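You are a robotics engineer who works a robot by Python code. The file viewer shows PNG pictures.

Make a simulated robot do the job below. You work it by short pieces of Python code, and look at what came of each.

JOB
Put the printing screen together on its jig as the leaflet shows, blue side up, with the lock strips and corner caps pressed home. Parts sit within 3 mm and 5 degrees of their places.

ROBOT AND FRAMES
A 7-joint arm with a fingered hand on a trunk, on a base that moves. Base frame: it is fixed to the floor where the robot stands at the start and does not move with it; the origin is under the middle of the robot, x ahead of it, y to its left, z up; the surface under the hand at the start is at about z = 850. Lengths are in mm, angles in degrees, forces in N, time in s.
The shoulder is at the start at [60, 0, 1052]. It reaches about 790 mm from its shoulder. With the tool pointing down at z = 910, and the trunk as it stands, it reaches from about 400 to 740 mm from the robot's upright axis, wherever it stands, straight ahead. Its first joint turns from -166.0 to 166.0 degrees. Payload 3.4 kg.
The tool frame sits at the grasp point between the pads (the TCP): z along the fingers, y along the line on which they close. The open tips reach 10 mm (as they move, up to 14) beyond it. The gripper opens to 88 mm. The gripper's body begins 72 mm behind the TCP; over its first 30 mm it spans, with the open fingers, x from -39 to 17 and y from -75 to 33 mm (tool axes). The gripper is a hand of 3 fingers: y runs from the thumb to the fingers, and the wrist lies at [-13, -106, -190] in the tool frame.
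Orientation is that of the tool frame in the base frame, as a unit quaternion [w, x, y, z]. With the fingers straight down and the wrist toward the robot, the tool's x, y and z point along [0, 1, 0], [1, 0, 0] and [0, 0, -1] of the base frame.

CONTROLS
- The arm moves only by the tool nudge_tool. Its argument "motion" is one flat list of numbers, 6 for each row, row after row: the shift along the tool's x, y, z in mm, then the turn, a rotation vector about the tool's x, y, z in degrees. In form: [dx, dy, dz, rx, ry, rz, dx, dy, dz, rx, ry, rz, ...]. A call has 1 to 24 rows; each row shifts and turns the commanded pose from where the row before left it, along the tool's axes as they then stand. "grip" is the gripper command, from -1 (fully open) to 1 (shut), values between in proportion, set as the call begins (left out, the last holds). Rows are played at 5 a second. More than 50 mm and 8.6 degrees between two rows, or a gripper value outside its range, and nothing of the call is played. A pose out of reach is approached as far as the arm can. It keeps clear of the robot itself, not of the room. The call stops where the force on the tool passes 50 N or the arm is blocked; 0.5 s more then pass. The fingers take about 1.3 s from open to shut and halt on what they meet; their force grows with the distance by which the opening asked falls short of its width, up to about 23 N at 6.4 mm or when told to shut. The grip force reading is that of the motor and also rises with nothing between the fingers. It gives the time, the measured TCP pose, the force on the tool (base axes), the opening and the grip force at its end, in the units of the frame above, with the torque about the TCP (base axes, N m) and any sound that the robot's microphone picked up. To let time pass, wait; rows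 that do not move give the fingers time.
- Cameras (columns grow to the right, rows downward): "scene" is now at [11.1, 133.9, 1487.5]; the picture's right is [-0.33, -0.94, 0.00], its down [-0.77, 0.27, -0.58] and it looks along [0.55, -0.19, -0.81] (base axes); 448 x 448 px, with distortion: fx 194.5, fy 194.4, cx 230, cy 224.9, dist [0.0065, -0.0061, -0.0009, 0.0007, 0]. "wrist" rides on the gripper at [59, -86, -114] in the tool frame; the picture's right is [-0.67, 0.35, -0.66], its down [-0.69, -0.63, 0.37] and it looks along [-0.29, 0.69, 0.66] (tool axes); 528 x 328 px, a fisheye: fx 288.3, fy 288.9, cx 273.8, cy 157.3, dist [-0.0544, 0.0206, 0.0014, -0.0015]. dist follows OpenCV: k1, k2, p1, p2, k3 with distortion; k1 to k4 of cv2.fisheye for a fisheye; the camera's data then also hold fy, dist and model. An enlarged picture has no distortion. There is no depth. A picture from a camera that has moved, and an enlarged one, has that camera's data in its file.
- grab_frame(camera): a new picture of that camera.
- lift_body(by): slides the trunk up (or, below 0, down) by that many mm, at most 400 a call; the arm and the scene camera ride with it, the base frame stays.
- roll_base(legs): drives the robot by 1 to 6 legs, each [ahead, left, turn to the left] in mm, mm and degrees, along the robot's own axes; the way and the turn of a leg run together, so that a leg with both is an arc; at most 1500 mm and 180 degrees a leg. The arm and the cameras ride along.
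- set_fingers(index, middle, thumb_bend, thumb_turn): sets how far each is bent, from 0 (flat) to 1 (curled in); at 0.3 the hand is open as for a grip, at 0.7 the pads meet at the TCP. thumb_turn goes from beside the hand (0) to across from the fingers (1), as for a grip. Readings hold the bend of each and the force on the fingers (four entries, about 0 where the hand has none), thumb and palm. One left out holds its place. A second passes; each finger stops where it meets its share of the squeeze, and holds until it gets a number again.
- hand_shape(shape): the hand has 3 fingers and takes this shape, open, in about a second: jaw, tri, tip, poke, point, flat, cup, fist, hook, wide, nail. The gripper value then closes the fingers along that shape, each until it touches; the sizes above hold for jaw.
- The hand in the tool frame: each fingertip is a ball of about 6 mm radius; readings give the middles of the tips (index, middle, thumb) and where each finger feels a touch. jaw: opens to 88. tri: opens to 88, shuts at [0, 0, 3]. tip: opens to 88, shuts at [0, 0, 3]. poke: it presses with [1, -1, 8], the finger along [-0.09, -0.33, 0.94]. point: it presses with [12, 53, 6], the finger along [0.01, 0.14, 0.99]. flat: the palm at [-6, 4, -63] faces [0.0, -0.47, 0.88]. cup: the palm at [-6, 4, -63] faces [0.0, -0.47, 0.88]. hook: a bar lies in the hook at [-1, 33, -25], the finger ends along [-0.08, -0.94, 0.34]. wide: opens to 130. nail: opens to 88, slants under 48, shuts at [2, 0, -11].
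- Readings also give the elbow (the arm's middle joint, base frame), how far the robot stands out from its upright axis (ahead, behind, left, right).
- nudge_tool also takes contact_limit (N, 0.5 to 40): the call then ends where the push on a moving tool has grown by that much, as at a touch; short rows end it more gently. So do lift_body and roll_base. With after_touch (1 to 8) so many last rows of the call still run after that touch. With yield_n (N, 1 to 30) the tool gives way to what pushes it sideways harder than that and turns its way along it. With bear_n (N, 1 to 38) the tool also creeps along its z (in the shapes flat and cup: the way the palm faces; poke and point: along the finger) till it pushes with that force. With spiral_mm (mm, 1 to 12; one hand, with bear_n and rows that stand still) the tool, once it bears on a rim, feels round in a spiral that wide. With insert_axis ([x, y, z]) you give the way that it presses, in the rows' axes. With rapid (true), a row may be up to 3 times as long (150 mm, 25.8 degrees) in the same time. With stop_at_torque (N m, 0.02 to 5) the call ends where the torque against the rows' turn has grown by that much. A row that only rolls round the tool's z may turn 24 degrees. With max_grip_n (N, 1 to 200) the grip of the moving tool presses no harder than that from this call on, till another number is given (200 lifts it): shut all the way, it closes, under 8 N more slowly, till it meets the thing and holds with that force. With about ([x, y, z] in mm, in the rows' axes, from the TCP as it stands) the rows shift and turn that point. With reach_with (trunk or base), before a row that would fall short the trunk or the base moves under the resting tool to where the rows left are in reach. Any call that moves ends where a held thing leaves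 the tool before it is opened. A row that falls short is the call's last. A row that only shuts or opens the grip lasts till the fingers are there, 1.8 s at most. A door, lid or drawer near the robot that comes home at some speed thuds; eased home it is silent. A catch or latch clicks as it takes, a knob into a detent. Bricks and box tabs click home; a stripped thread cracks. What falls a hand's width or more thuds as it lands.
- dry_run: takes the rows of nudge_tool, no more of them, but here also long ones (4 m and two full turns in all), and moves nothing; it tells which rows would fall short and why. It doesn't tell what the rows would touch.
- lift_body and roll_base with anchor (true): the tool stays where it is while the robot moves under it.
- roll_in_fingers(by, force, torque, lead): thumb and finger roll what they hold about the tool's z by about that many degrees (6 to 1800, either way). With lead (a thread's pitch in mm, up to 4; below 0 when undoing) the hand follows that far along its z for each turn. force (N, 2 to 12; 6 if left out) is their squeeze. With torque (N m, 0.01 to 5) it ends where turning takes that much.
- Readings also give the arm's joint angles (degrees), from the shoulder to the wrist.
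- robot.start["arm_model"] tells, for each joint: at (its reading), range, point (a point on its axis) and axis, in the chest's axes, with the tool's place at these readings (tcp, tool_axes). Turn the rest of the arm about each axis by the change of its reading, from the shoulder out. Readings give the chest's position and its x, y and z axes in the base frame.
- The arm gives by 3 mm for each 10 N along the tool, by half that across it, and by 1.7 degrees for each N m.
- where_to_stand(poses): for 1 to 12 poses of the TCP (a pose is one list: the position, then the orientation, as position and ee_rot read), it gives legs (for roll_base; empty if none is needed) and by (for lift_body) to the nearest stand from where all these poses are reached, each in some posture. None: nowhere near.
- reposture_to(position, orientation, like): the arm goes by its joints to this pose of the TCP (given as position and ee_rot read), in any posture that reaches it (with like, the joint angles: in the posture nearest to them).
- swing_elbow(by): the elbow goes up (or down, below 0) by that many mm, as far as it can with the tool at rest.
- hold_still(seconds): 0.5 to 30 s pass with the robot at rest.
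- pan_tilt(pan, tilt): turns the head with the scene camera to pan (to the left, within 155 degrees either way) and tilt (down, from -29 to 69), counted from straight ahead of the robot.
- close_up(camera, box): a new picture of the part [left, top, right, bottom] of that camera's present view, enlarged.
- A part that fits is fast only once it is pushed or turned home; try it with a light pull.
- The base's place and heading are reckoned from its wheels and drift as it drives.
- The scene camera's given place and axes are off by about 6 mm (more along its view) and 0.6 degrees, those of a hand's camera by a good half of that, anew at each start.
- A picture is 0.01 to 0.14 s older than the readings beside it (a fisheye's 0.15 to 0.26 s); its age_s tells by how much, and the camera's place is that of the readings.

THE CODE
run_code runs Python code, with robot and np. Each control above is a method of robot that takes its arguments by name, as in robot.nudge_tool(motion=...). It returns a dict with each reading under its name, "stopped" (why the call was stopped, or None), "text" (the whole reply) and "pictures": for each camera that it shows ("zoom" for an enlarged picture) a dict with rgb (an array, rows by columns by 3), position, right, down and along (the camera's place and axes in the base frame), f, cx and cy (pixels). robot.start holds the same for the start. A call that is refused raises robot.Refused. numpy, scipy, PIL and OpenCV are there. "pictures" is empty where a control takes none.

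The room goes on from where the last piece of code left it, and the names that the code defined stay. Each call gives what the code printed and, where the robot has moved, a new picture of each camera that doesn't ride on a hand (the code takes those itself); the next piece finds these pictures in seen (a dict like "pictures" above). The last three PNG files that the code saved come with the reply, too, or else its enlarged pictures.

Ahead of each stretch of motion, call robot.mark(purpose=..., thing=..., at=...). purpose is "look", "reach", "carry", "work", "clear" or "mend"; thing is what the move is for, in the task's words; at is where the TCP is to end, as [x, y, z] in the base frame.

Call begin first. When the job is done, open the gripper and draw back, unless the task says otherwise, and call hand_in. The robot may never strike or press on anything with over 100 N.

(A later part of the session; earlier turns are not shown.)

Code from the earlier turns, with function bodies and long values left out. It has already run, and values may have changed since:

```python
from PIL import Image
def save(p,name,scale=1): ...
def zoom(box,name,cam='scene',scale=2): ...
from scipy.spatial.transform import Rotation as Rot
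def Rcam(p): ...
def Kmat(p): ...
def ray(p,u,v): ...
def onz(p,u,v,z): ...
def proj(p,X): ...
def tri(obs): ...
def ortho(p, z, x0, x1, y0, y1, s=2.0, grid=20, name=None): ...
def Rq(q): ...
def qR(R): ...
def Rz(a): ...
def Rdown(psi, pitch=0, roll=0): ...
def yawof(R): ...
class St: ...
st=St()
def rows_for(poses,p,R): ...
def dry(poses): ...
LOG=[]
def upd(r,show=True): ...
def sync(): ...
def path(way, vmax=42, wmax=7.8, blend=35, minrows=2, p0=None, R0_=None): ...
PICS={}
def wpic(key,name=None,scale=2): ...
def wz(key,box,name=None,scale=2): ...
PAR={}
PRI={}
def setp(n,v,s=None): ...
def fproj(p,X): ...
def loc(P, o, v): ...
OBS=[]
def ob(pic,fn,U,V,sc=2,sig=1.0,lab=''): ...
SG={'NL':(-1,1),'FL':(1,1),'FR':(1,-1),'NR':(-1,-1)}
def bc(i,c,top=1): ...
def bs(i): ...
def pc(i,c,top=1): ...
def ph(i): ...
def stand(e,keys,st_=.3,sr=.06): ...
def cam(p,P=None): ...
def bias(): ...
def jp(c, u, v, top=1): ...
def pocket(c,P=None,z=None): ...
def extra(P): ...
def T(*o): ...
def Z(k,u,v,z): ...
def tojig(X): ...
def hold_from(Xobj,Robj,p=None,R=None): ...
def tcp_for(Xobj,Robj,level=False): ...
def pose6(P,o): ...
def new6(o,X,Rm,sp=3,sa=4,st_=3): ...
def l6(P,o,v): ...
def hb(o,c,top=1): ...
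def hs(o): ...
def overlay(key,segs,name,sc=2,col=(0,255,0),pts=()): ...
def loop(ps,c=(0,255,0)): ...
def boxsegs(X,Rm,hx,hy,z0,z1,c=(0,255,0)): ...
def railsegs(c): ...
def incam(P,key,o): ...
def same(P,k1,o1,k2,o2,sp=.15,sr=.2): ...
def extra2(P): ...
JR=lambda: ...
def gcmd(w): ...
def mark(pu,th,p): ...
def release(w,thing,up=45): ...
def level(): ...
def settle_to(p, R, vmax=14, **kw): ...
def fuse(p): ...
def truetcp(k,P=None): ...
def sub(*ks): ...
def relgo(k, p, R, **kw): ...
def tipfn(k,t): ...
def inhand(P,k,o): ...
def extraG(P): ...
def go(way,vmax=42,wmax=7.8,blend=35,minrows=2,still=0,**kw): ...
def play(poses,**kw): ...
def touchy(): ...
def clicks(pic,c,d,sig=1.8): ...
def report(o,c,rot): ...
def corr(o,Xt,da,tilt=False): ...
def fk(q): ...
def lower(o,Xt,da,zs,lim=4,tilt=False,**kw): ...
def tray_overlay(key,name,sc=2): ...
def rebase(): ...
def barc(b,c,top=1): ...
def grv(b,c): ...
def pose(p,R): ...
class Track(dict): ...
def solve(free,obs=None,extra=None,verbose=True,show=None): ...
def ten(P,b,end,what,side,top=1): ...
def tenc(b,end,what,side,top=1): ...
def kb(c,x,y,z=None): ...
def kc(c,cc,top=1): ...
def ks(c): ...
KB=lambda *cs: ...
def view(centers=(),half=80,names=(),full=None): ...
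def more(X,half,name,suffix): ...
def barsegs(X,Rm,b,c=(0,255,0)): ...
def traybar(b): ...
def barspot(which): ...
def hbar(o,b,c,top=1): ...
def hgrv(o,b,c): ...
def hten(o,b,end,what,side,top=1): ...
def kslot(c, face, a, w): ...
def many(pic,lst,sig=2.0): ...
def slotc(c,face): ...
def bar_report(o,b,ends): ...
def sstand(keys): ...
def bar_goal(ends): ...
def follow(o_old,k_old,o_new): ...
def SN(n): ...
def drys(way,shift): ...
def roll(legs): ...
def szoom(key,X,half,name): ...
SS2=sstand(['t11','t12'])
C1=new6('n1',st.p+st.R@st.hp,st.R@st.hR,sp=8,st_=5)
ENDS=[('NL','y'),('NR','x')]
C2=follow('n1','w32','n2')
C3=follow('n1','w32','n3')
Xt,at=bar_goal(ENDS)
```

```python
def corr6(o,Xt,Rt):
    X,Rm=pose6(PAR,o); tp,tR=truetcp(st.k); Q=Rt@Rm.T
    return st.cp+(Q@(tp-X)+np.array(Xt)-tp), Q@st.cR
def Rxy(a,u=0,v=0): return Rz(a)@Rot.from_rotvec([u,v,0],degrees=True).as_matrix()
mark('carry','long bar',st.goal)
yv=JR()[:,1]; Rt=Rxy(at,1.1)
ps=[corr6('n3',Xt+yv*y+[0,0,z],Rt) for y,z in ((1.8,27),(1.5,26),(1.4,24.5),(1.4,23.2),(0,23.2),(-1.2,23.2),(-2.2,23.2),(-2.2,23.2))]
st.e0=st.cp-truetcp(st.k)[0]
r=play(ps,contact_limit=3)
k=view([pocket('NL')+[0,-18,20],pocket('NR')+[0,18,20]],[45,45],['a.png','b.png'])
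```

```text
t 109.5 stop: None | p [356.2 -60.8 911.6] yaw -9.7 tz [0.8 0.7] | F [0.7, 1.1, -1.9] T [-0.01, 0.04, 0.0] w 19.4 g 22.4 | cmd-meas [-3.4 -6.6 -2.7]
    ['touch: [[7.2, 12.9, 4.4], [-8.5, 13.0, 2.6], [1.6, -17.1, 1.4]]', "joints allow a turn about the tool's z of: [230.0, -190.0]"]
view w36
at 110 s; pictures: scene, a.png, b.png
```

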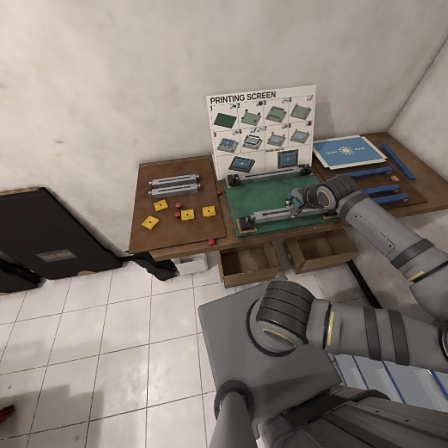

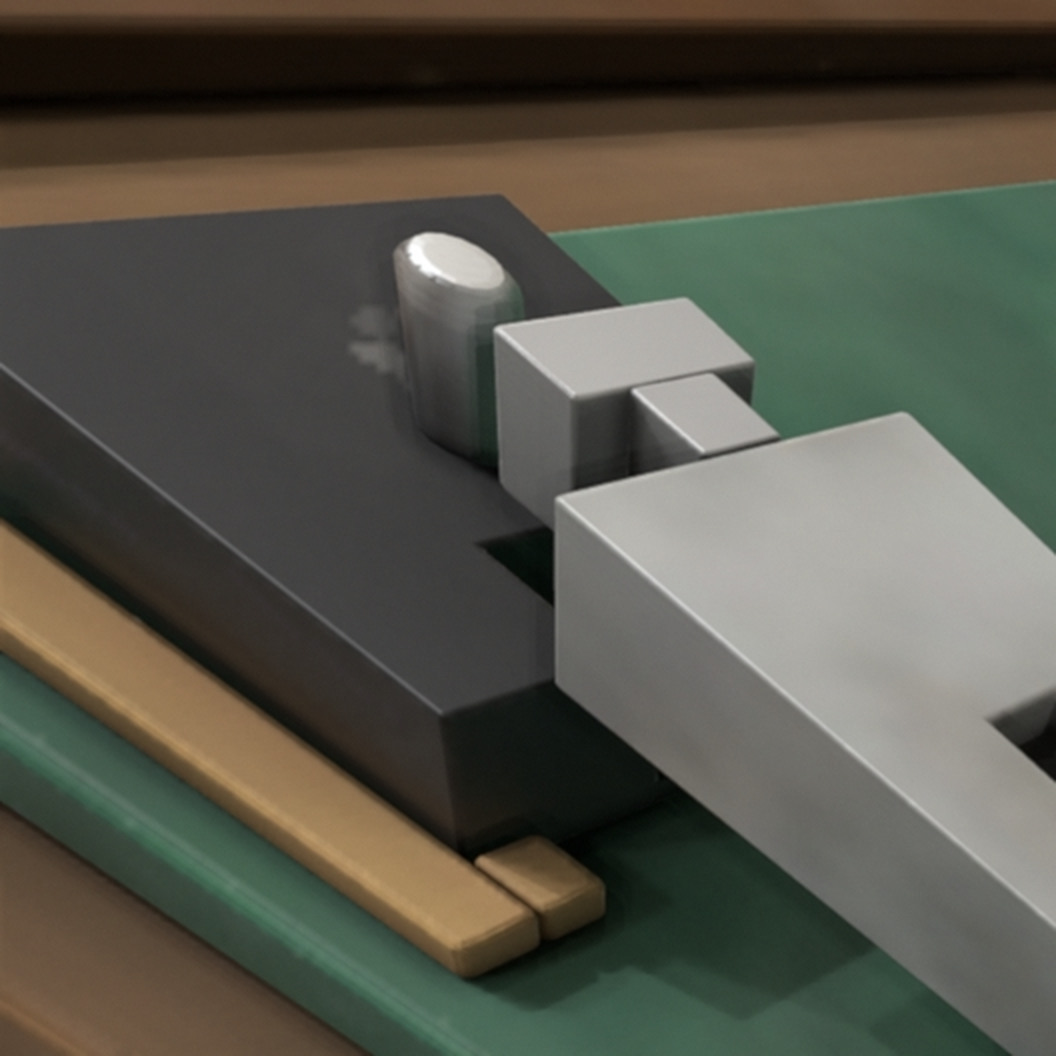

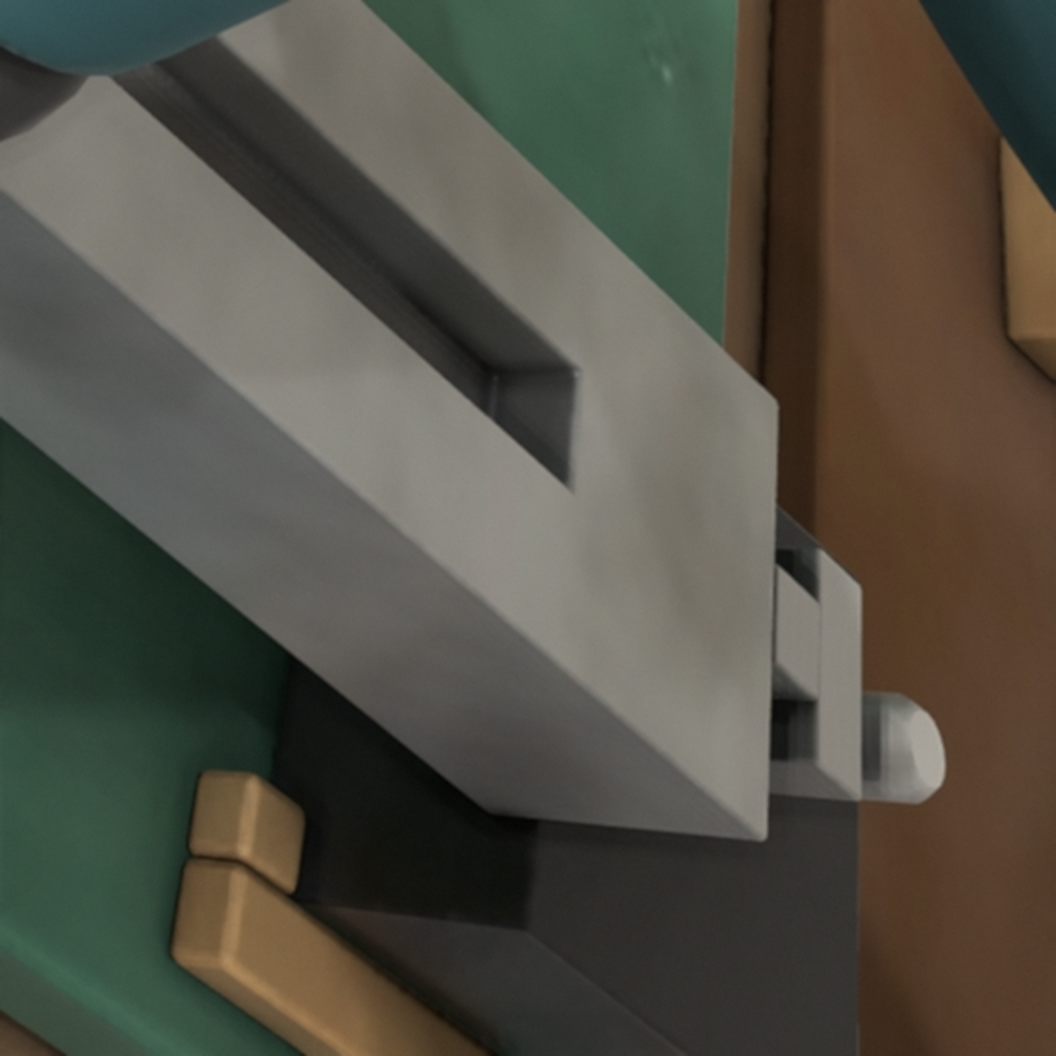

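```python
C4=follow('n3','w35','n4')
many('w36a',[(kc('NL','FL'),(503,194)),(kc('NL','NR'),(442,716)),(ks('NL'),(456,261)),(kslot('NL','y',1,-3),(474,543)),(jp('NL','O','e'),(457,945)),(jp('NL','N','e'),(605,887)),(jp('NL','N','i'),(535,836)),
 (hbar('n4','A','NL'),(556,498)),(hbar('n4','A','FL'),(905,411)),(hbar('n4','A','NL',0),(555,683)),(hten('n4','A',1,'out',-1),(495,327)),(hten('n4','A',1,'out',1),(686,297)),(hten('n4','A',1,'in',1),(755,362)),(hten('n4','A',1,'in',-1),(573,397)),(hten('n4','A',1,'out',-1,0),(499,481)),(hgrv('n4','A','NL'),(983,718))])
many('w36b',[(kc('NR','FL'),(527,930)),(ks('NR'),(928,752)),(jp('NR','N','e'),(254,774)),(jp('NR','N','i'),(305,814)),(jp('NR','I','i'),(295,894)),(jp('NR','O','e'),(226,965)),
 (hbar('n4','A','FR'),(779,403)),(hbar('n4','A','NR'),(767,841)),(hbar('n4','A','NR',0),(492,814)),(hgrv('n4','A','FR'),(582,368)),(hgrv('n4','A','NR'),(574,494)),(hten('n4','A',-1,'out',1),(862,588)),(hten('n4','A',-1,'out',-1),(861,801)),(hten('n4','A',-1,'in',1),(818,548)),(hten('n4','A',-1,'in',-1),(815,760))])
PRI['kNR_x']=(PAR['kNR_x'],.3);PRI['kNR_y']=(PAR['kNR_y']-1,1);PRI['kNR_a']=(PAR['kNR_a'],.4)
s=solve(st.S+C4+KB('NR'),sub('w36'),show=C4+KB('NR'))
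bar_report('n4','A',ENDS);Xt,at=bar_goal(ENDS);print(Xt,at,JR().T@(pose6(PAR,'n4')[0]-Xt))
print([tojig(kc('NL',c)(PAR)) for c in('FR','NR')],[tojig(kc('NR',c)(PAR)) for c in('FR','FL')])
for c in SG: print(c,tojig(hbar('n4','A',c,0)(PAR)))
```

```text
n4_x=352.71(0.22), n4_y=-59.44(0.31), n4_z=892.23(0.21), n4_a=-8.12(0.12), n4_u=1.47(0.16), n4_v=0.13(0.38), kNR_x=331.56(0.20), kNR_y=-207.55(0.42), kNR_a=82.09(0.34)
rms 0.51 []
NL tenon bottom - slot (jig axes) [-0.06, -0.91, 9.03]
NR tenon bottom - slot (jig axes) [0.08, -0.56, 1.99]
tilt 1.47 0.13 in hand [ 1.8 -2.4 16.7]
[352.8 -58.9 868.5] -8.149803715070135 [-0.  -0.6 23.8]
[array([-88.9, 127.5, 892.3]), array([-132.4,  128.4,  892.3])] [array([ -88.9, -128.9,  892.3]), array([-132.4, -129. ,  892.3])]
NL [-125.3  126.2  895.5]
FL [-95.7 126.2 895.5]
FR [ -95.7 -128.4  888.9]
NR [-125.3 -128.4  889. ]
at 110 s; pictures: none, as the robot has not moved
```

```python
yv=JR()[:,1]
ps=[corr6('n4',Xt+yv*y+[0,0,z],Rxy(at,u)) for y,z,u in ((0,23.2,1.2),(0.1,22,.8),(0.1,20.8,.4),(0.1,19,.2),(0.1,17,.1),(0.1,15,0),(0.1,13,0))]
st.e0=st.cp-truetcp(st.k)[0]; st.goal=corr6('n4',Xt+yv*.1,Rxy(at))[0]
r=play(ps,contact_limit=2.5)
k=view([pocket('NL')+[0,-18,20],pocket('NR')+[0,18,20]],[45,45],[None,None])
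def pair(k,name='a.png',sfx='ab'): Image.fromarray(np.hstack([PICS[k+s_]['rgb'] for s_ in sfx]).astype('uint8')).save(name)
pair(k)
```

```text
t 111.3 stop: stopped in row 6: the force on the tool changed by as much as was asked; the commanded pose now lies on the row's line, as far along as the tool got | p [354.8 -60.  905.7] yaw -9.5 tz [ 0.5 -0.5] | F [0.4, 1.4, -1.6] T [0.0, -0.02, -0.04] w 19.5 g 21.7 | cmd-meas [-1.9 -6.4  0. ]
    ['touch: [[6.3, 12.4, 3.0], [-8.8, 13.2, 3.0], [1.2, -17.4, 2.9]]', "joints allow a turn about the tool's z of: [230.0, -190.0]", "stopped in row 6: the force on the tool changed by as much as was asked; the commanded pose now lies on the row's line, as far along as the tool got"]
view w37
at 111 s; pictures: scene, a.png
```

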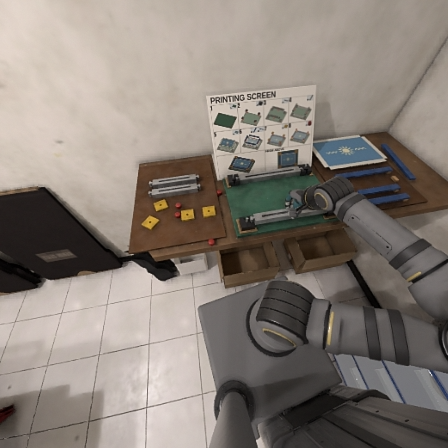

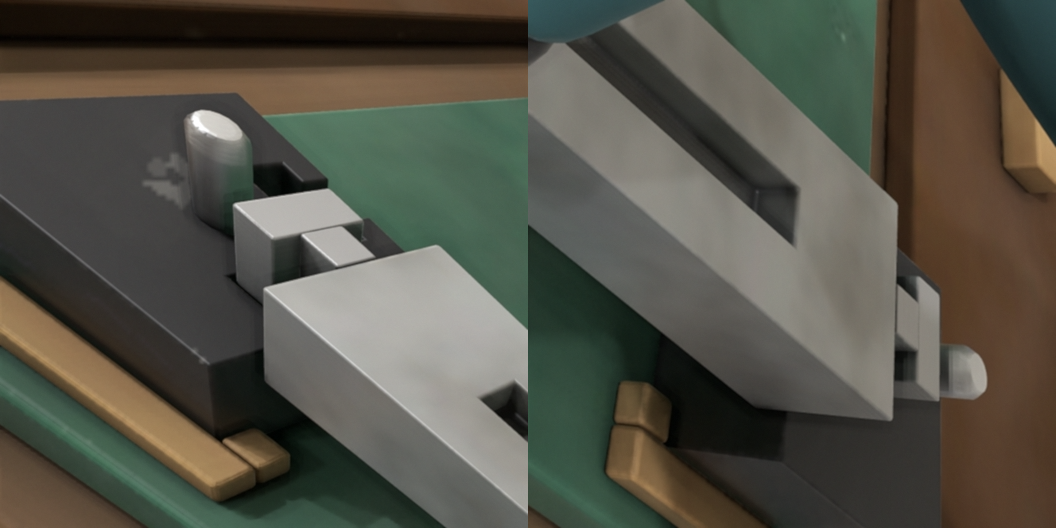

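```python
save(PICS['w37a'],'a.png',2);save(PICS['w37b'],'b.png',2)
szoom('t13',pocket('NR')+[0,18,26],12,'c.png')
```

```text
at 111 s; pictures: a.png, b.png, c.png
```

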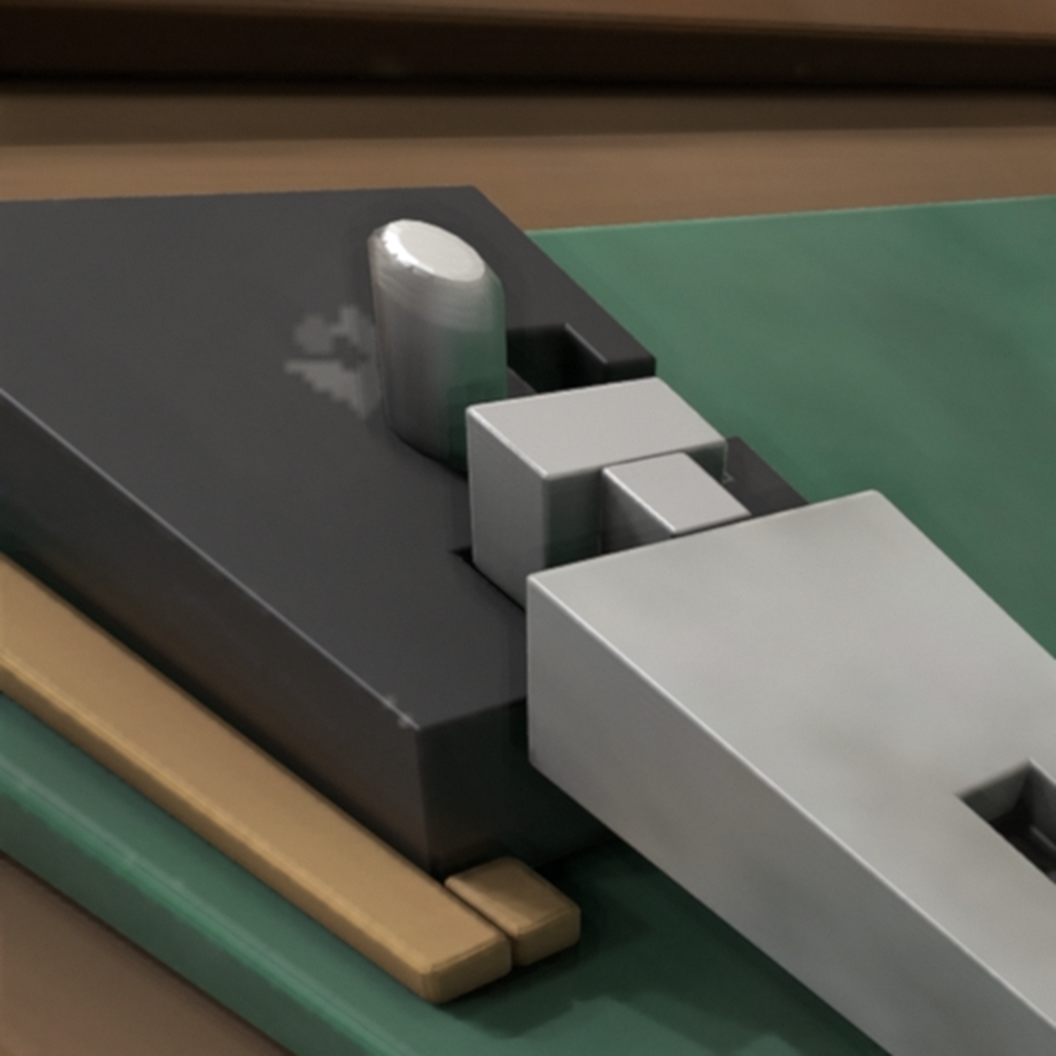

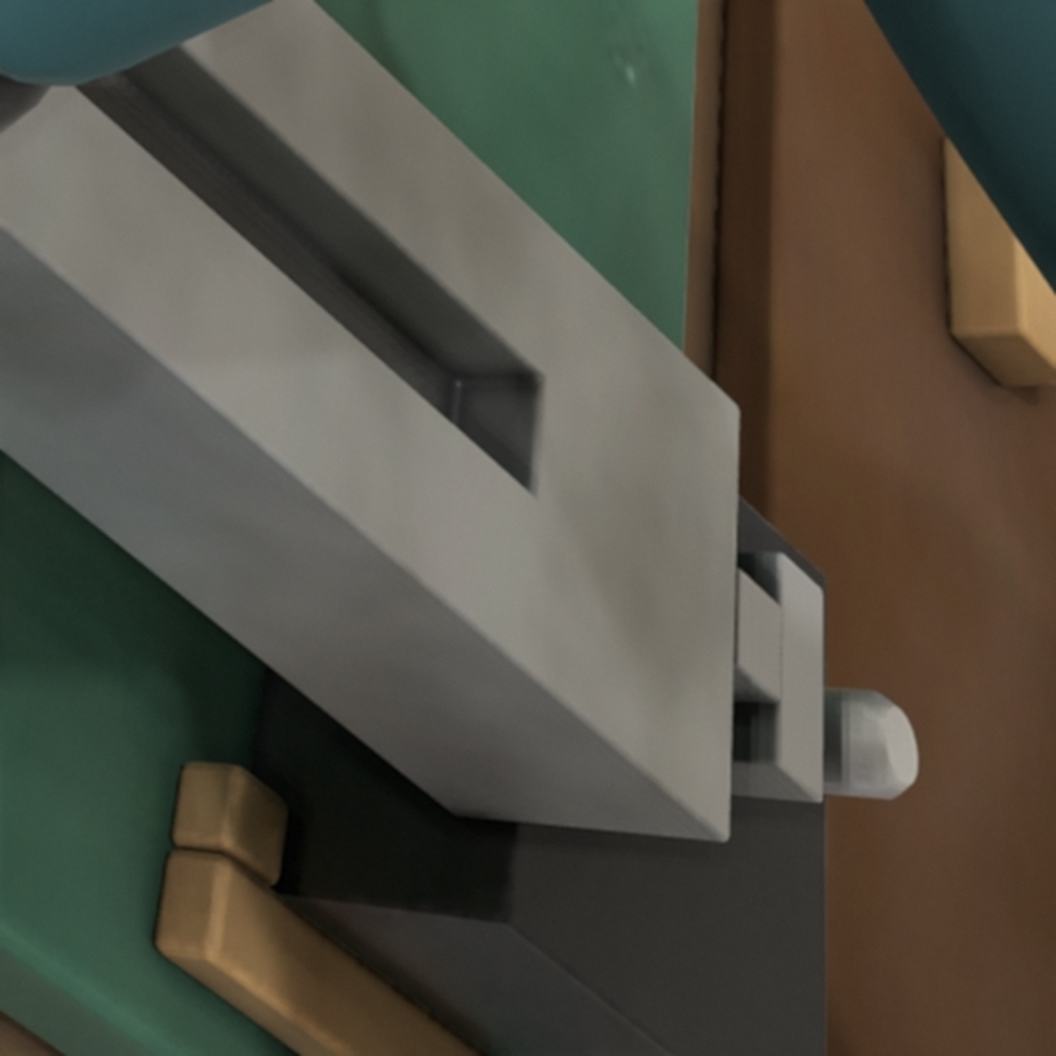

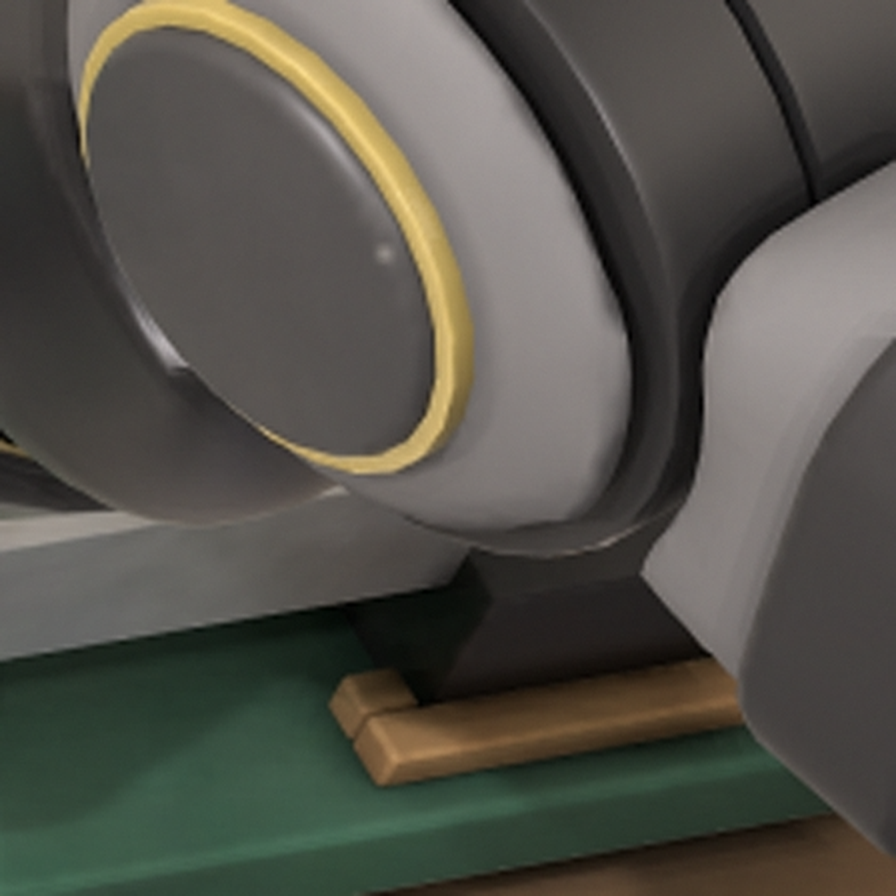

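```python
C5=follow('n4','w36','n5')
many('w37a',[(kc('NL','FL'),(474,186)),(kc('NL','NR'),(417,730)),(ks('NL'),(434,251)),(kslot('NL','y',1,-3),(449,550)),(kslot('NL','x','f',4),(656,360)),(kslot('NL','x',2,3),(566,325)),(kslot('NL','x','f',-4),(738,436)),(jp('NL','O','e'),(428,970)),(jp('NL','N','e'),(581,911)),(jp('NL','N','i'),(510,857)),
 (hbar('n5','A','NL'),(528,577)),(hbar('n5','A','FL'),(877,490)),(hbar('n5','A','NL',0),(529,762)),(hten('n5','A',1,'out',-1),(467,408)),(hten('n5','A',1,'out',1),(657,377)),(hten('n5','A',1,'in',1),(726,440)),(hten('n5','A',1,'in',-1),(545,477)),(hten('n5','A',1,'out',-1,0),(473,562)),(hgrv('n5','A','NL'),(955,796)),(hgrv('n5','A','FL'),(1032,761))])
many('w37b',[(kc('NR','FL'),(510,923)),(ks('NR'),(902,748)),(kc('NR','NR'),(825,578)),(jp('NR','N','e'),(239,766)),(jp('NR','N','i'),(288,806)),(jp('NR','I','i'),(278,886)),(jp('NR','O','e'),(211,958)),
 (hbar('n5','A','FR'),(740,406)),(hbar('n5','A','NR'),(729,842)),(hbar('n5','A','NR',0),(454,815)),(hgrv('n5','A','FR'),(545,372)),(hgrv('n5','A','NR'),(537,497)),(hten('n5','A',-1,'out',1),(823,591)),(hten('n5','A',-1,'out',-1),(822,803)),(hten('n5','A',-1,'in',1),(779,552)),(hten('n5','A',-1,'in',-1),(777,763))])
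s=solve(SN(36)+C4+st.S+C5+KB('NR'),sub('w36','w37'),show=C5+KB('NR'))
bar_report('n5','A',ENDS);Xt,at=bar_goal(ENDS);print(Xt,at,JR().T@(pose6(PAR,'n5')[0]-Xt))
for c in SG: print(c,tojig(hbar('n5','A',c,0)(PAR)))
print([tojig(kc('NR',c)(PAR)) for c in('FR','FL')])
```

```text
n5_x=352.22(0.20), n5_y=-59.43(0.28), n5_z=887.51(0.19), n5_a=-8.11(0.11), n5_u=0.03(0.15), n5_v=0.06(0.39), kNR_x=331.58(0.15), kNR_y=-207.42(0.31), kNR_a=82.09(0.25)
rms 0.5 []
NL tenon bottom - slot (jig axes) [-0.58, -0.78, 0.84]
NR tenon bottom - slot (jig axes) [-0.39, -0.65, 0.72]
tilt 0.03 0.06 in hand [ 1.6 -2.4 16.6]
[352.8 -58.8 868.5] -8.149570166071896 [-0.5 -0.7 19. ]
NL [-125.9  126.2  887.6]
FL [-96.2 126.2 887.5]
FR [ -96.2 -128.5  887.4]
NR [-125.8 -128.5  887.5]
[array([ -88.9, -128.7,  892.3]), array([-132.4, -128.9,  892.3])]
at 111 s; pictures: none, as the robot has not moved
```

```python
lower('n5',Xt+JR()@[.15,.35,0],PAR['n5_a']-at,[19.5,19.5,18,16.5,15,13,11],lim=2.5)
k=view([pocket('NL')+[0,-18,20],pocket('NR')+[0,18,20]],[45,45],[None,None]);pair(k)
```

```text
t 112.8 stop: stopped in row 5: the force on the tool changed by as much as was asked; the commanded pose now lies on the row's line, as far along as the tool got | p [356.6 -58.4 906. ] yaw -9.3 tz [ 0.5 -0.5] | F [1.0, 3.0, -0.9] T [0.02, -0.02, 0.13] w 19.9 g 22.0 | cmd-meas [-2.9 -7.   1.6]
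    ['touch: [[2.1, 12.6, 3.4], [-9.4, 12.4, 3.2], [0.0, -16.6, 1.9]]', "joints allow a turn about the tool's z of: [230.0, -190.0]", "stopped in row 5: the force on the tool changed by as much as was asked; the commanded pose now lies on the row's line, as far along as the tool got"]
height over goal by reading 20.9
view w38
at 113 s; pictures: scene, a.png
```

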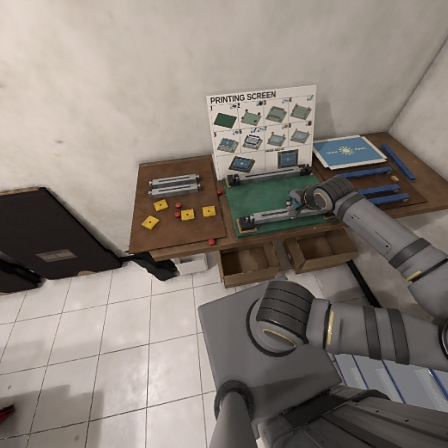

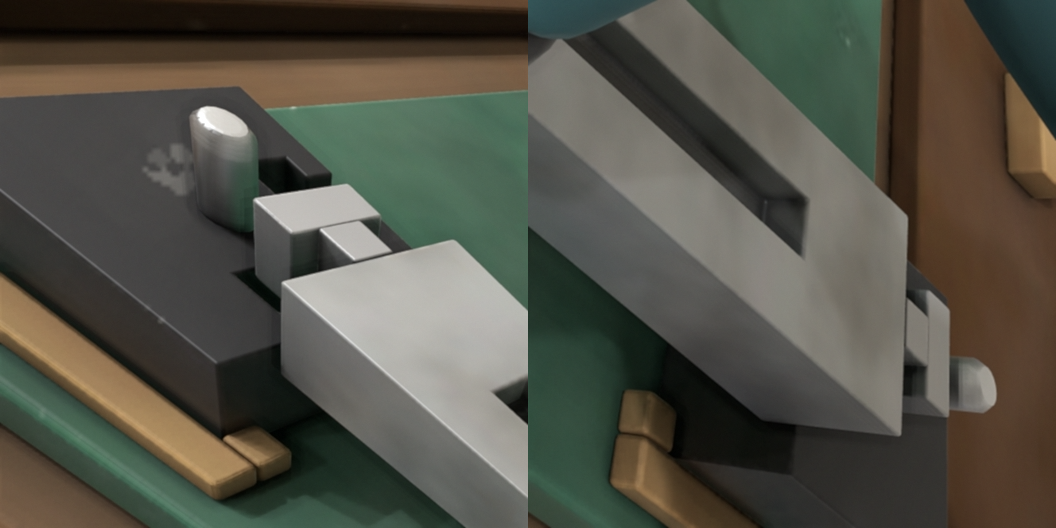

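```python
print(st.last['finger forces'],st.last['bend'],st.last['fingertips'])
mark('mend','long bar',st.goal)
r=play([(st.cp+[0,0,z],st.cR) for z in (1,1.5,1.5,1.5,1.5)],max_grip_n=12,grip=1)
print(st.last['finger forces'],st.last['bend'],st.last['fingertips'])
k=view([pocket('NL')+[0,-18,20],pocket('NR')+[0,18,20]],[45,45],['a.png','b.png'])
```

```text
[16.2, 6.9, 0.0, 0.0, 22.8, 0.0] [0.61, 0.61, 0.56, 1.0] [[1.7, 15.0, 3.0], [-9.2, 16.2, 3.5], [-0.2, -21.3, 1.7]]
t 113.8 stop: None | p [356.4 -59.  906.6] yaw -9.5 tz [ 0.5 -0.5] | F [0.7, 0.5, -2.3] T [-0.01, -0.01, 0.0] w 20.6 g 12.5 | cmd-meas [-2.7 -6.4  2.5]
    ['mean force: [0.34, 1.09, -1.64]', 'touch: [[4.8, 13.1, 4.0], [-9.0, 13.0, 4.3], [1.1, -17.1, 3.3]]', "joints allow a turn about the tool's z of: [230.0, -190.0]"]
[9.2, 4.2, 0.1, 0.0, 13.3, 0.1] [0.6, 0.6, 0.57, 1.0] [[5.4, 15.7, 4.2], [-8.3, 17.2, 3.3], [1.2, -21.6, 3.0]]
view w39
at 114 s; pictures: scene, a.png, b.png
```

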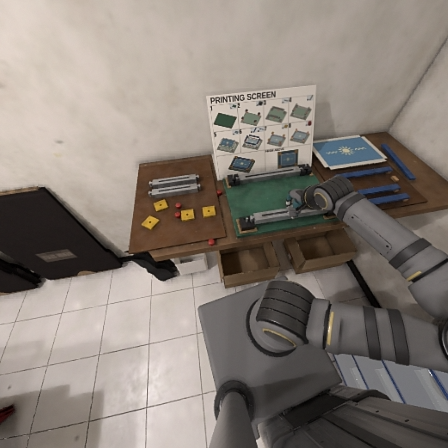

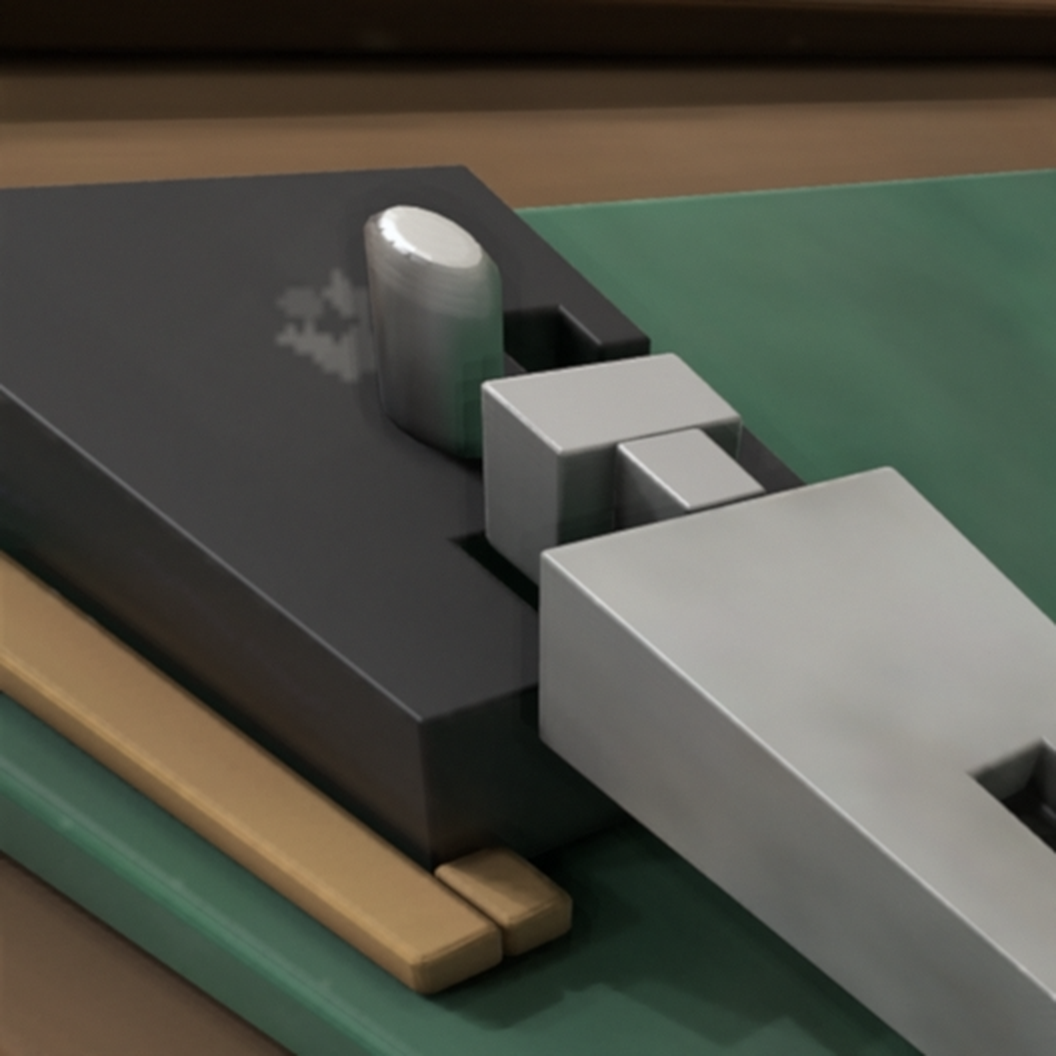

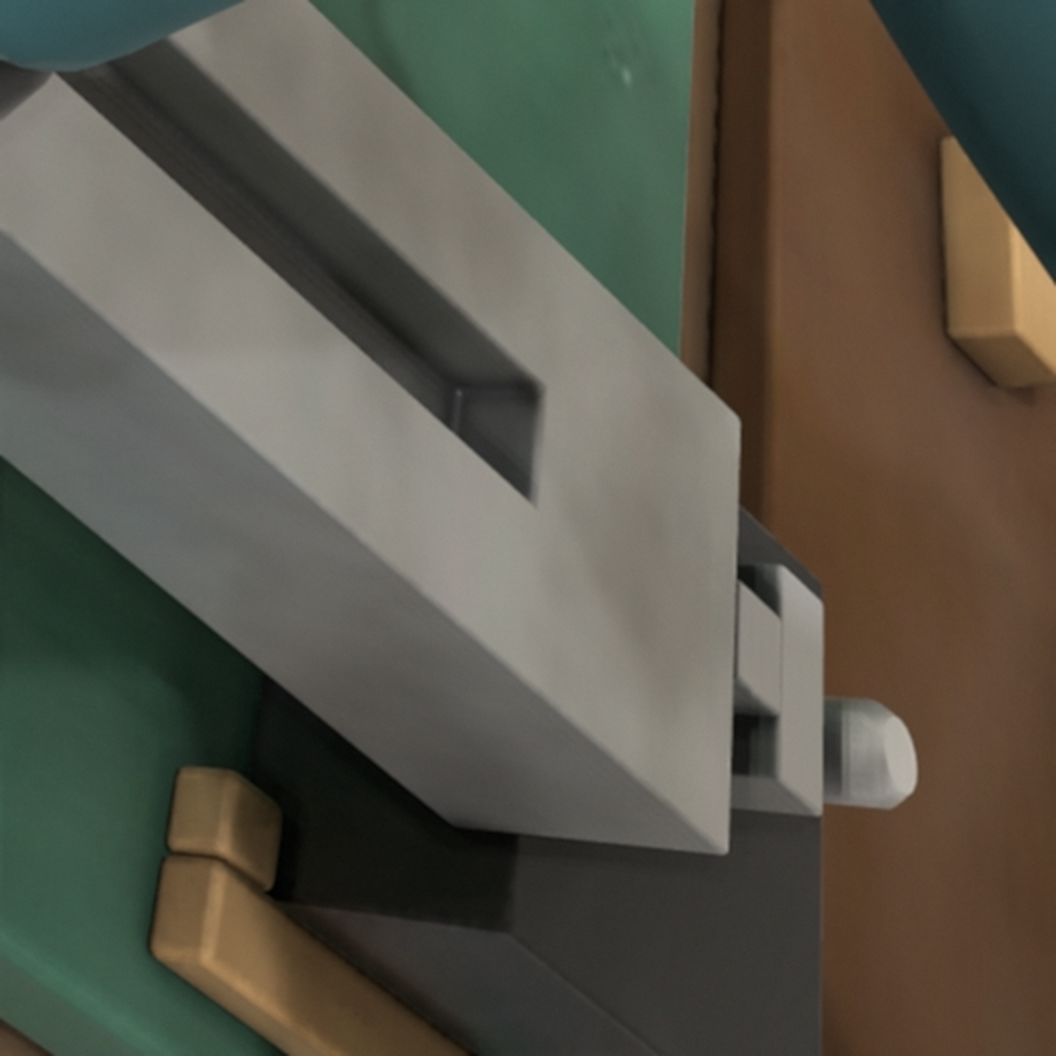

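```python
C6=follow('n5','w37','n6')
many('w39a',[(kc('NL','FL'),(465,165)),(kc('NL','NR'),(422,721)),(ks('NL'),(431,237)),(kslot('NL','y',1,-3),(450,539)),(kslot('NL','x','f',4),(650,341)),(kslot('NL','x',2,3),(558,306)),(jp('NL','O','e'),(417,962)),(jp('NL','N','e'),(571,900)),(jp('NL','N','i'),(501,846)),
 (hbar('n6','A','NL'),(542,553)),(hbar('n6','A','FL'),(890,466)),(hbar('n6','A','NL',0),(541,737)),(hten('n6','A',1,'out',-1),(482,384)),(hten('n6','A',1,'out',1),(672,353)),(hten('n6','A',1,'in',1),(741,417)),(hten('n6','A',1,'in',-1),(560,453)),(hten('n6','A',1,'out',-1,0),(486,537)),(hgrv('n6','A','NL'),(968,773)),(hgrv('n6','A','FL'),(1045,738))])
many('w39b',[(kc('NR','FL'),(510,932)),(ks('NR'),(900,757)),(kc('NR','NR'),(823,587)),(jp('NR','N','e'),(233,771)),(jp('NR','N','i'),(282,812)),(jp('NR','I','i'),(272,892)),(jp('NR','O','e'),(205,963)),
 (hbar('n6','A','FR'),(741,419)),(hbar('n6','A','NR'),(728,855)),(hbar('n6','A','NR',0),(453,826)),(hgrv('n6','A','FR'),(546,383)),(hgrv('n6','A','NR'),(537,508)),(hten('n6','A',-1,'out',1),(824,604)),(hten('n6','A',-1,'out',-1),(822,816)),(hten('n6','A',-1,'in',1),(780,565)),(hten('n6','A',-1,'in',-1),(777,776))])
s=solve(SN(36)+C4+SN(37)+C5+st.S+C6+KB('NR'),sub('w36','w37','w39'),show=C6+KB('NR'))
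bar_report('n6','A',ENDS);Xt,at=bar_goal(ENDS);print(Xt,at,JR().T@(pose6(PAR,'n6')[0]-Xt))
```

```text
n6_x=352.89(0.20), n6_y=-59.33(0.27), n6_z=888.01(0.19), n6_a=-8.57(0.10), n6_u=0.01(0.15), n6_v=-0.04(0.39), kNR_x=331.55(0.13), kNR_y=-207.63(0.26), kNR_a=82.03(0.21)
rms 0.61 [('w39a', '1', [-4.1, -0.3])]
NL tenon bottom - slot (jig axes) [1.17, -0.59, 1.3]
NR tenon bottom - slot (jig axes) [-0.87, -0.24, 1.26]
tilt 0.01 -0.04 in hand [ 0.8 -2.4 16.9]
[352.8 -58.9 868.5] -8.145308785441458 [ 0.2 -0.4 19.5]
at 114 s; pictures: none, as the robot has not moved
```

```python
mark('carry','long bar',st.goal)
lower('n6',Xt+JR()@[0,.45,0],(PAR['n6_a']-at)*.85,[19.8,19.8,19.8,18.5,17,15.5,14,12],lim=2.5)
k=view([pocket('NL')+[0,-18,20],pocket('NR')+[0,18,20]],[45,45],[None,None]);pair(k)
print(st.last['finger forces'],st.last['bend'],st.last['fingertips'])
```

```text
t 116.0 stop: None | p [355.7 -59.  898.6] yaw -9.1 tz [ 0.6 -0.4] | F [0.6, 1.1, -1.4] T [-0.05, -0.01, -0.02] w 22.3 g 11.9 | cmd-meas [-2.  -5.5  2.9]
    ['touch: [[3.2, 13.5, 4.1], [-8.9, 13.3, 2.6], [1.7, -17.0, 2.8]]', "joints allow a turn about the tool's z of: [230.0, -190.0]"]
height over goal by reading 13.2
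view w40
[8.8, 4.1, 0.0, 0.1, 12.4, 0.1] [0.6, 0.6, 0.57, 1.0] [[4.7, 16.8, 3.3], [-8.3, 17.2, 3.3], [1.2, -21.6, 3.0]]
at 116 s; pictures: scene, a.png
```

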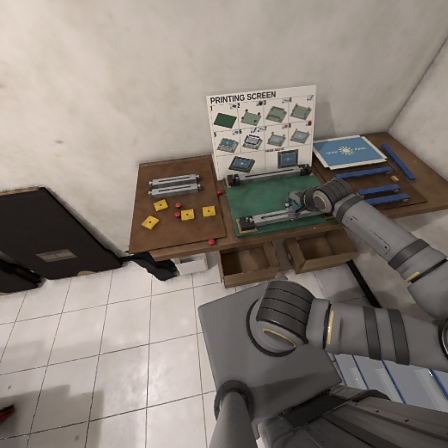

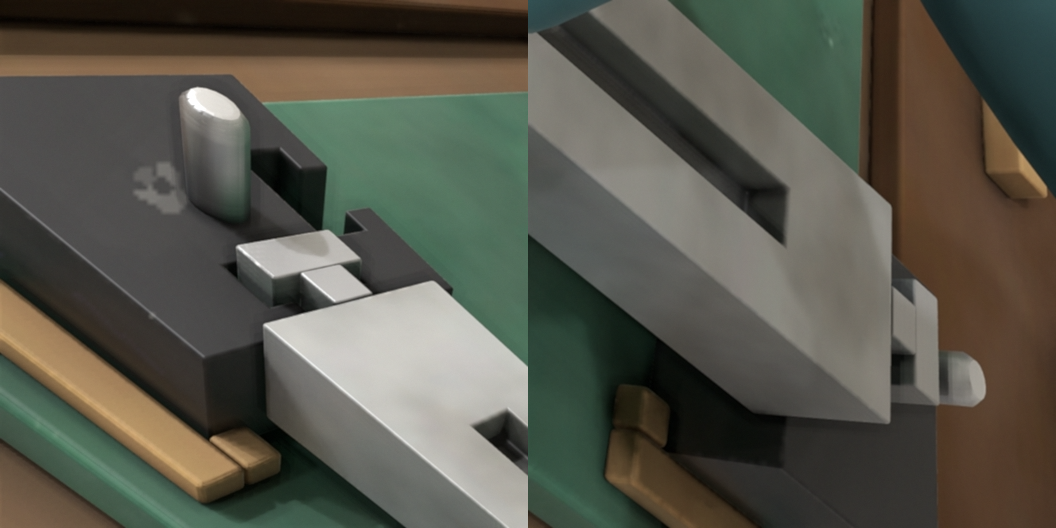

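```python
save(PICS['w40a'],'a.png',2);more(pocket('NR')+[0,10,28],26,'b.png','c')
```

```text
at 116 s; pictures: a.png, b.png
```

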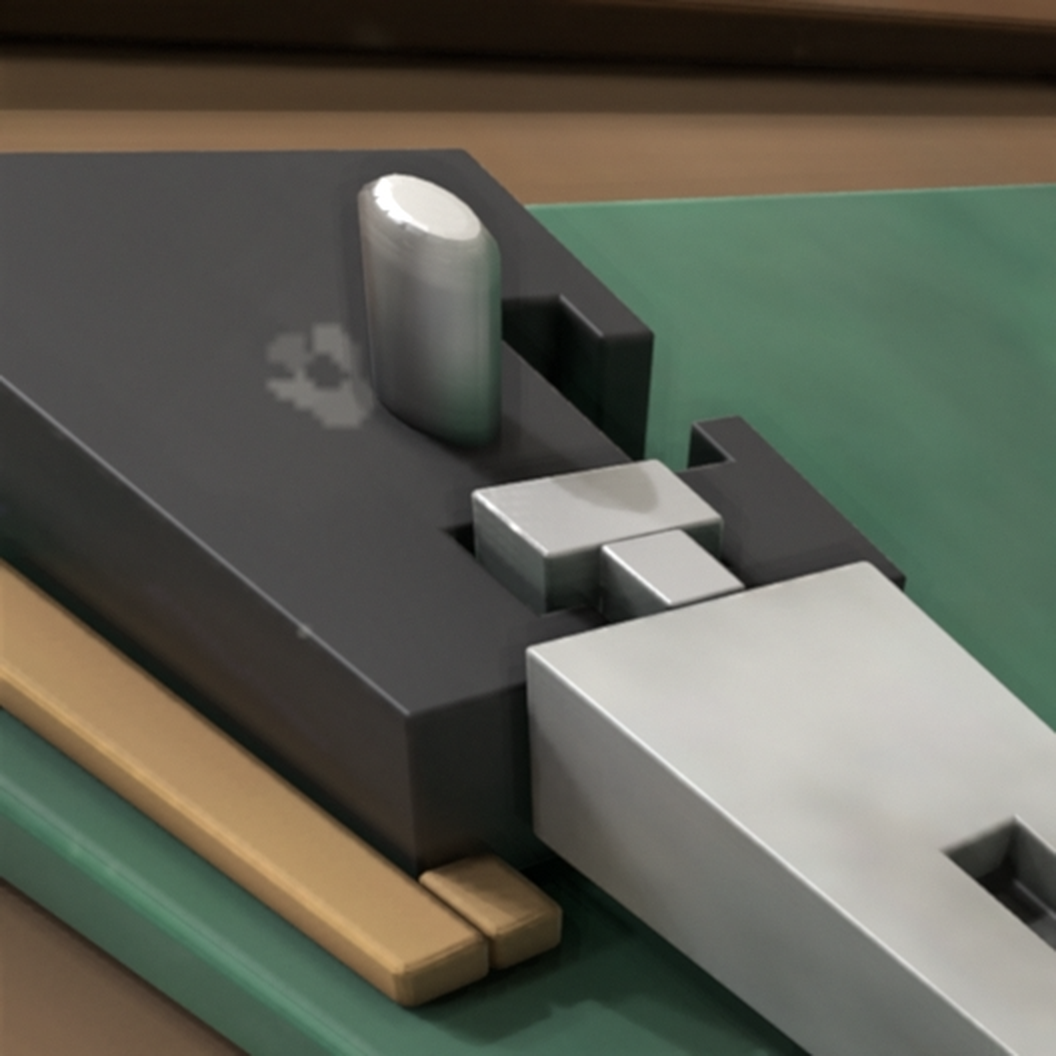

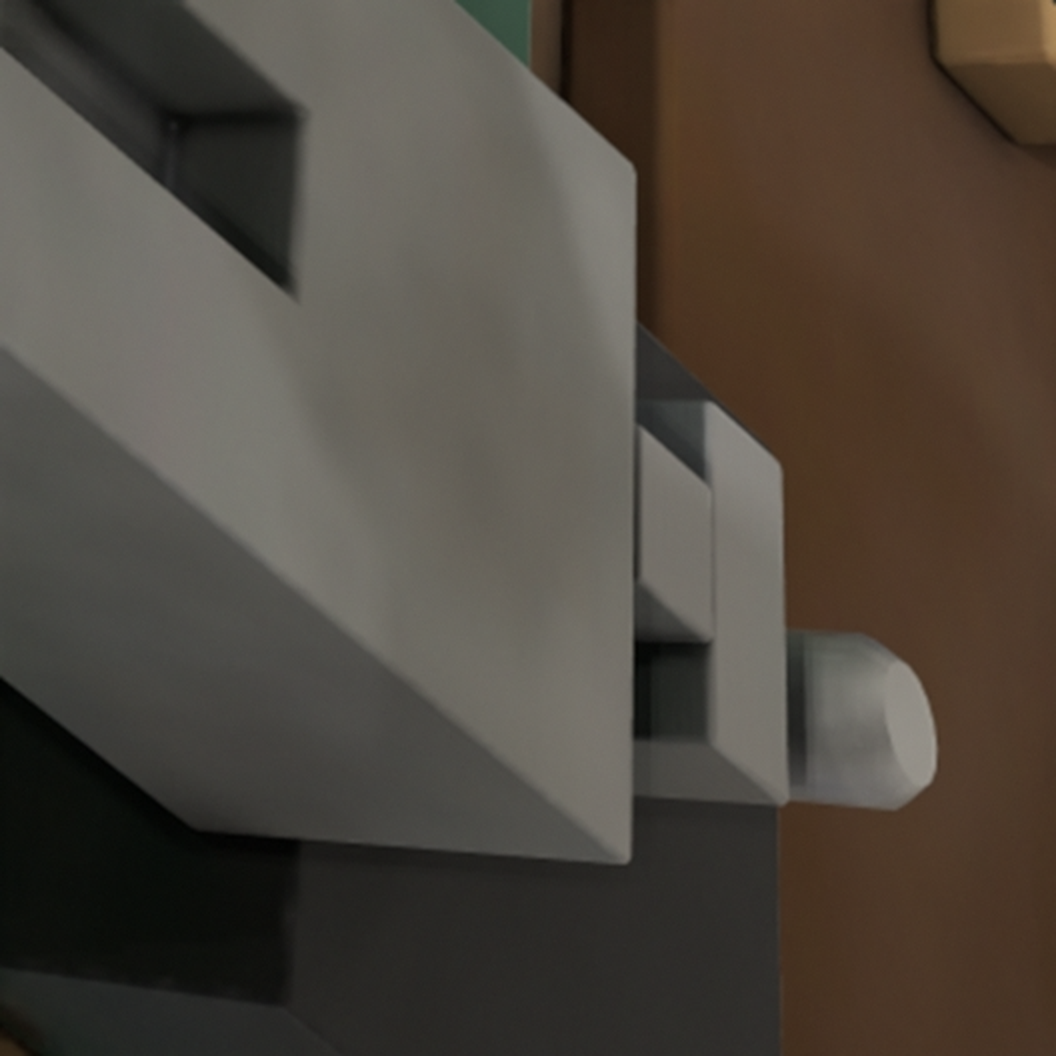

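```python
C7=follow('n6','w39','n7')
OBS[:]=[o for o in OBS if not(o[0]=='w39a' and o[5]=='1')]
many('w40a',[(kc('NL','FL'),(464,149)),(kc('NL','NR'),(408,716)),(kc('NL','FR'),(907,578)),(ks('NL'),(427,207)),(kslot('NL','y',1,-3),(441,530)),(kslot('NL','x','f',4),(654,334)),(kslot('NL','x',2,3),(561,295)),(kslot('NL','x','f',-4),(741,416)),(jp('NL','O','e'),(400,973)),(jp('NL','N','e'),(562,910)),(jp('NL','N','i'),(490,854)),
 (hbar('n7','A','NL'),(528,648)),(hbar('n7','A','FL'),(869,561)),(hbar('n7','A','NL',0),(535,832)),(hten('n7','A',1,'out',-1),(473,492)),(hten('n7','A',1,'out',1),(656,459)),(hten('n7','A',1,'in',1),(723,518)),(hten('n7','A',1,'in',-1),(548,558)),(hgrv('n7','A','NL'),(941,851)),(hgrv('n7','A','FL'),(1017,818))])
many('w40c',[(kc('NR','FL'),(286,1006)),(ks('NR'),(910,728)),
 (hbar('n7','A','FR'),(637,168)),(hbar('n7','A','NR'),(631,865)),(hbar('n7','A','NR',0),(197,829)),(hgrv('n7','A','FR'),(309,107)),(hgrv('n7','A','NR'),(299,305)),(hten('n7','A',-1,'out',1),(782,466)),(hten('n7','A',-1,'out',-1),(789,806)),(hten('n7','A',-1,'in',1),(709,401)),(hten('n7','A',-1,'in',-1),(712,742))],3)
s=solve(st.S+C7,sub('w40'),show=C7)
bar_report('n7','A',ENDS);Xt,at=bar_goal(ENDS);print(Xt,at,JR().T@(pose6(PAR,'n7')[0]-Xt))
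for c in SG: print(c,tojig(hbar('n7','A',c,0)(PAR)))
```

```text
n7_x=352.95(0.22), n7_y=-59.33(0.28), n7_z=881.63(0.21), n7_a=-8.58(0.11), n7_u=-2.75(0.15), n7_v=0.30(0.38)
rms 0.71 [('w40a', '1', [-3.3, -0.7])]
NL tenon bottom - slot (jig axes) [1.26, -0.47, -11.67]
NR tenon bottom - slot (jig axes) [-0.78, 0.2, 1.48]
tilt -2.75 0.3 in hand [ 0.3 -2.4 16.8]
[352.8 -58.9 868.5] -8.145308785441458 [ 0.2 -0.4 13.2]
NL [-124.1  126.4  875.6]
FL [-94.5 126.2 875.4]
FR [ -96.5 -128.3  887.7]
NR [-126.1 -128.   887.8]
at 116 s; pictures: none, as the robot has not moved
```

```python
xv=JR()[:,0]; p0=st.cp.copy(); R_=st.cR.copy()
ps=[(p0+xv*x+[0,0,-z],Rz(a)@R_) for x,z,a in ((.25,.1,.1),(.5,.3,.2),(.75,.6,.3),(1.0,1.0,.4),(1.2,1.5,.45),(1.2,2.5,.45),(1.0,3.5,.4))]
r=play(ps,contact_limit=4)
k=view([pocket('NL')+[0,-18,20],pocket('NR')+[0,18,20]],[45,45],[None,None]);pair(k)
```

```text
t 117.9 stop: None | p [356.7 -58.3 894.6] yaw -9.1 tz [ 0.5 -0.4] | F [0.2, 1.4, -1.2] T [-0.03, -0.01, -0.02] w 22.1 g 11.8 | cmd-meas [-2.  -6.4  3.4]
    ['touch: [[3.7, 13.6, 4.7], [-9.0, 12.9, 2.8], [0.5, -17.3, 2.7]]', "joints allow a turn about the tool's z of: [230.0, -190.0]"]
view w41
at 118 s; pictures: scene, a.png
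```

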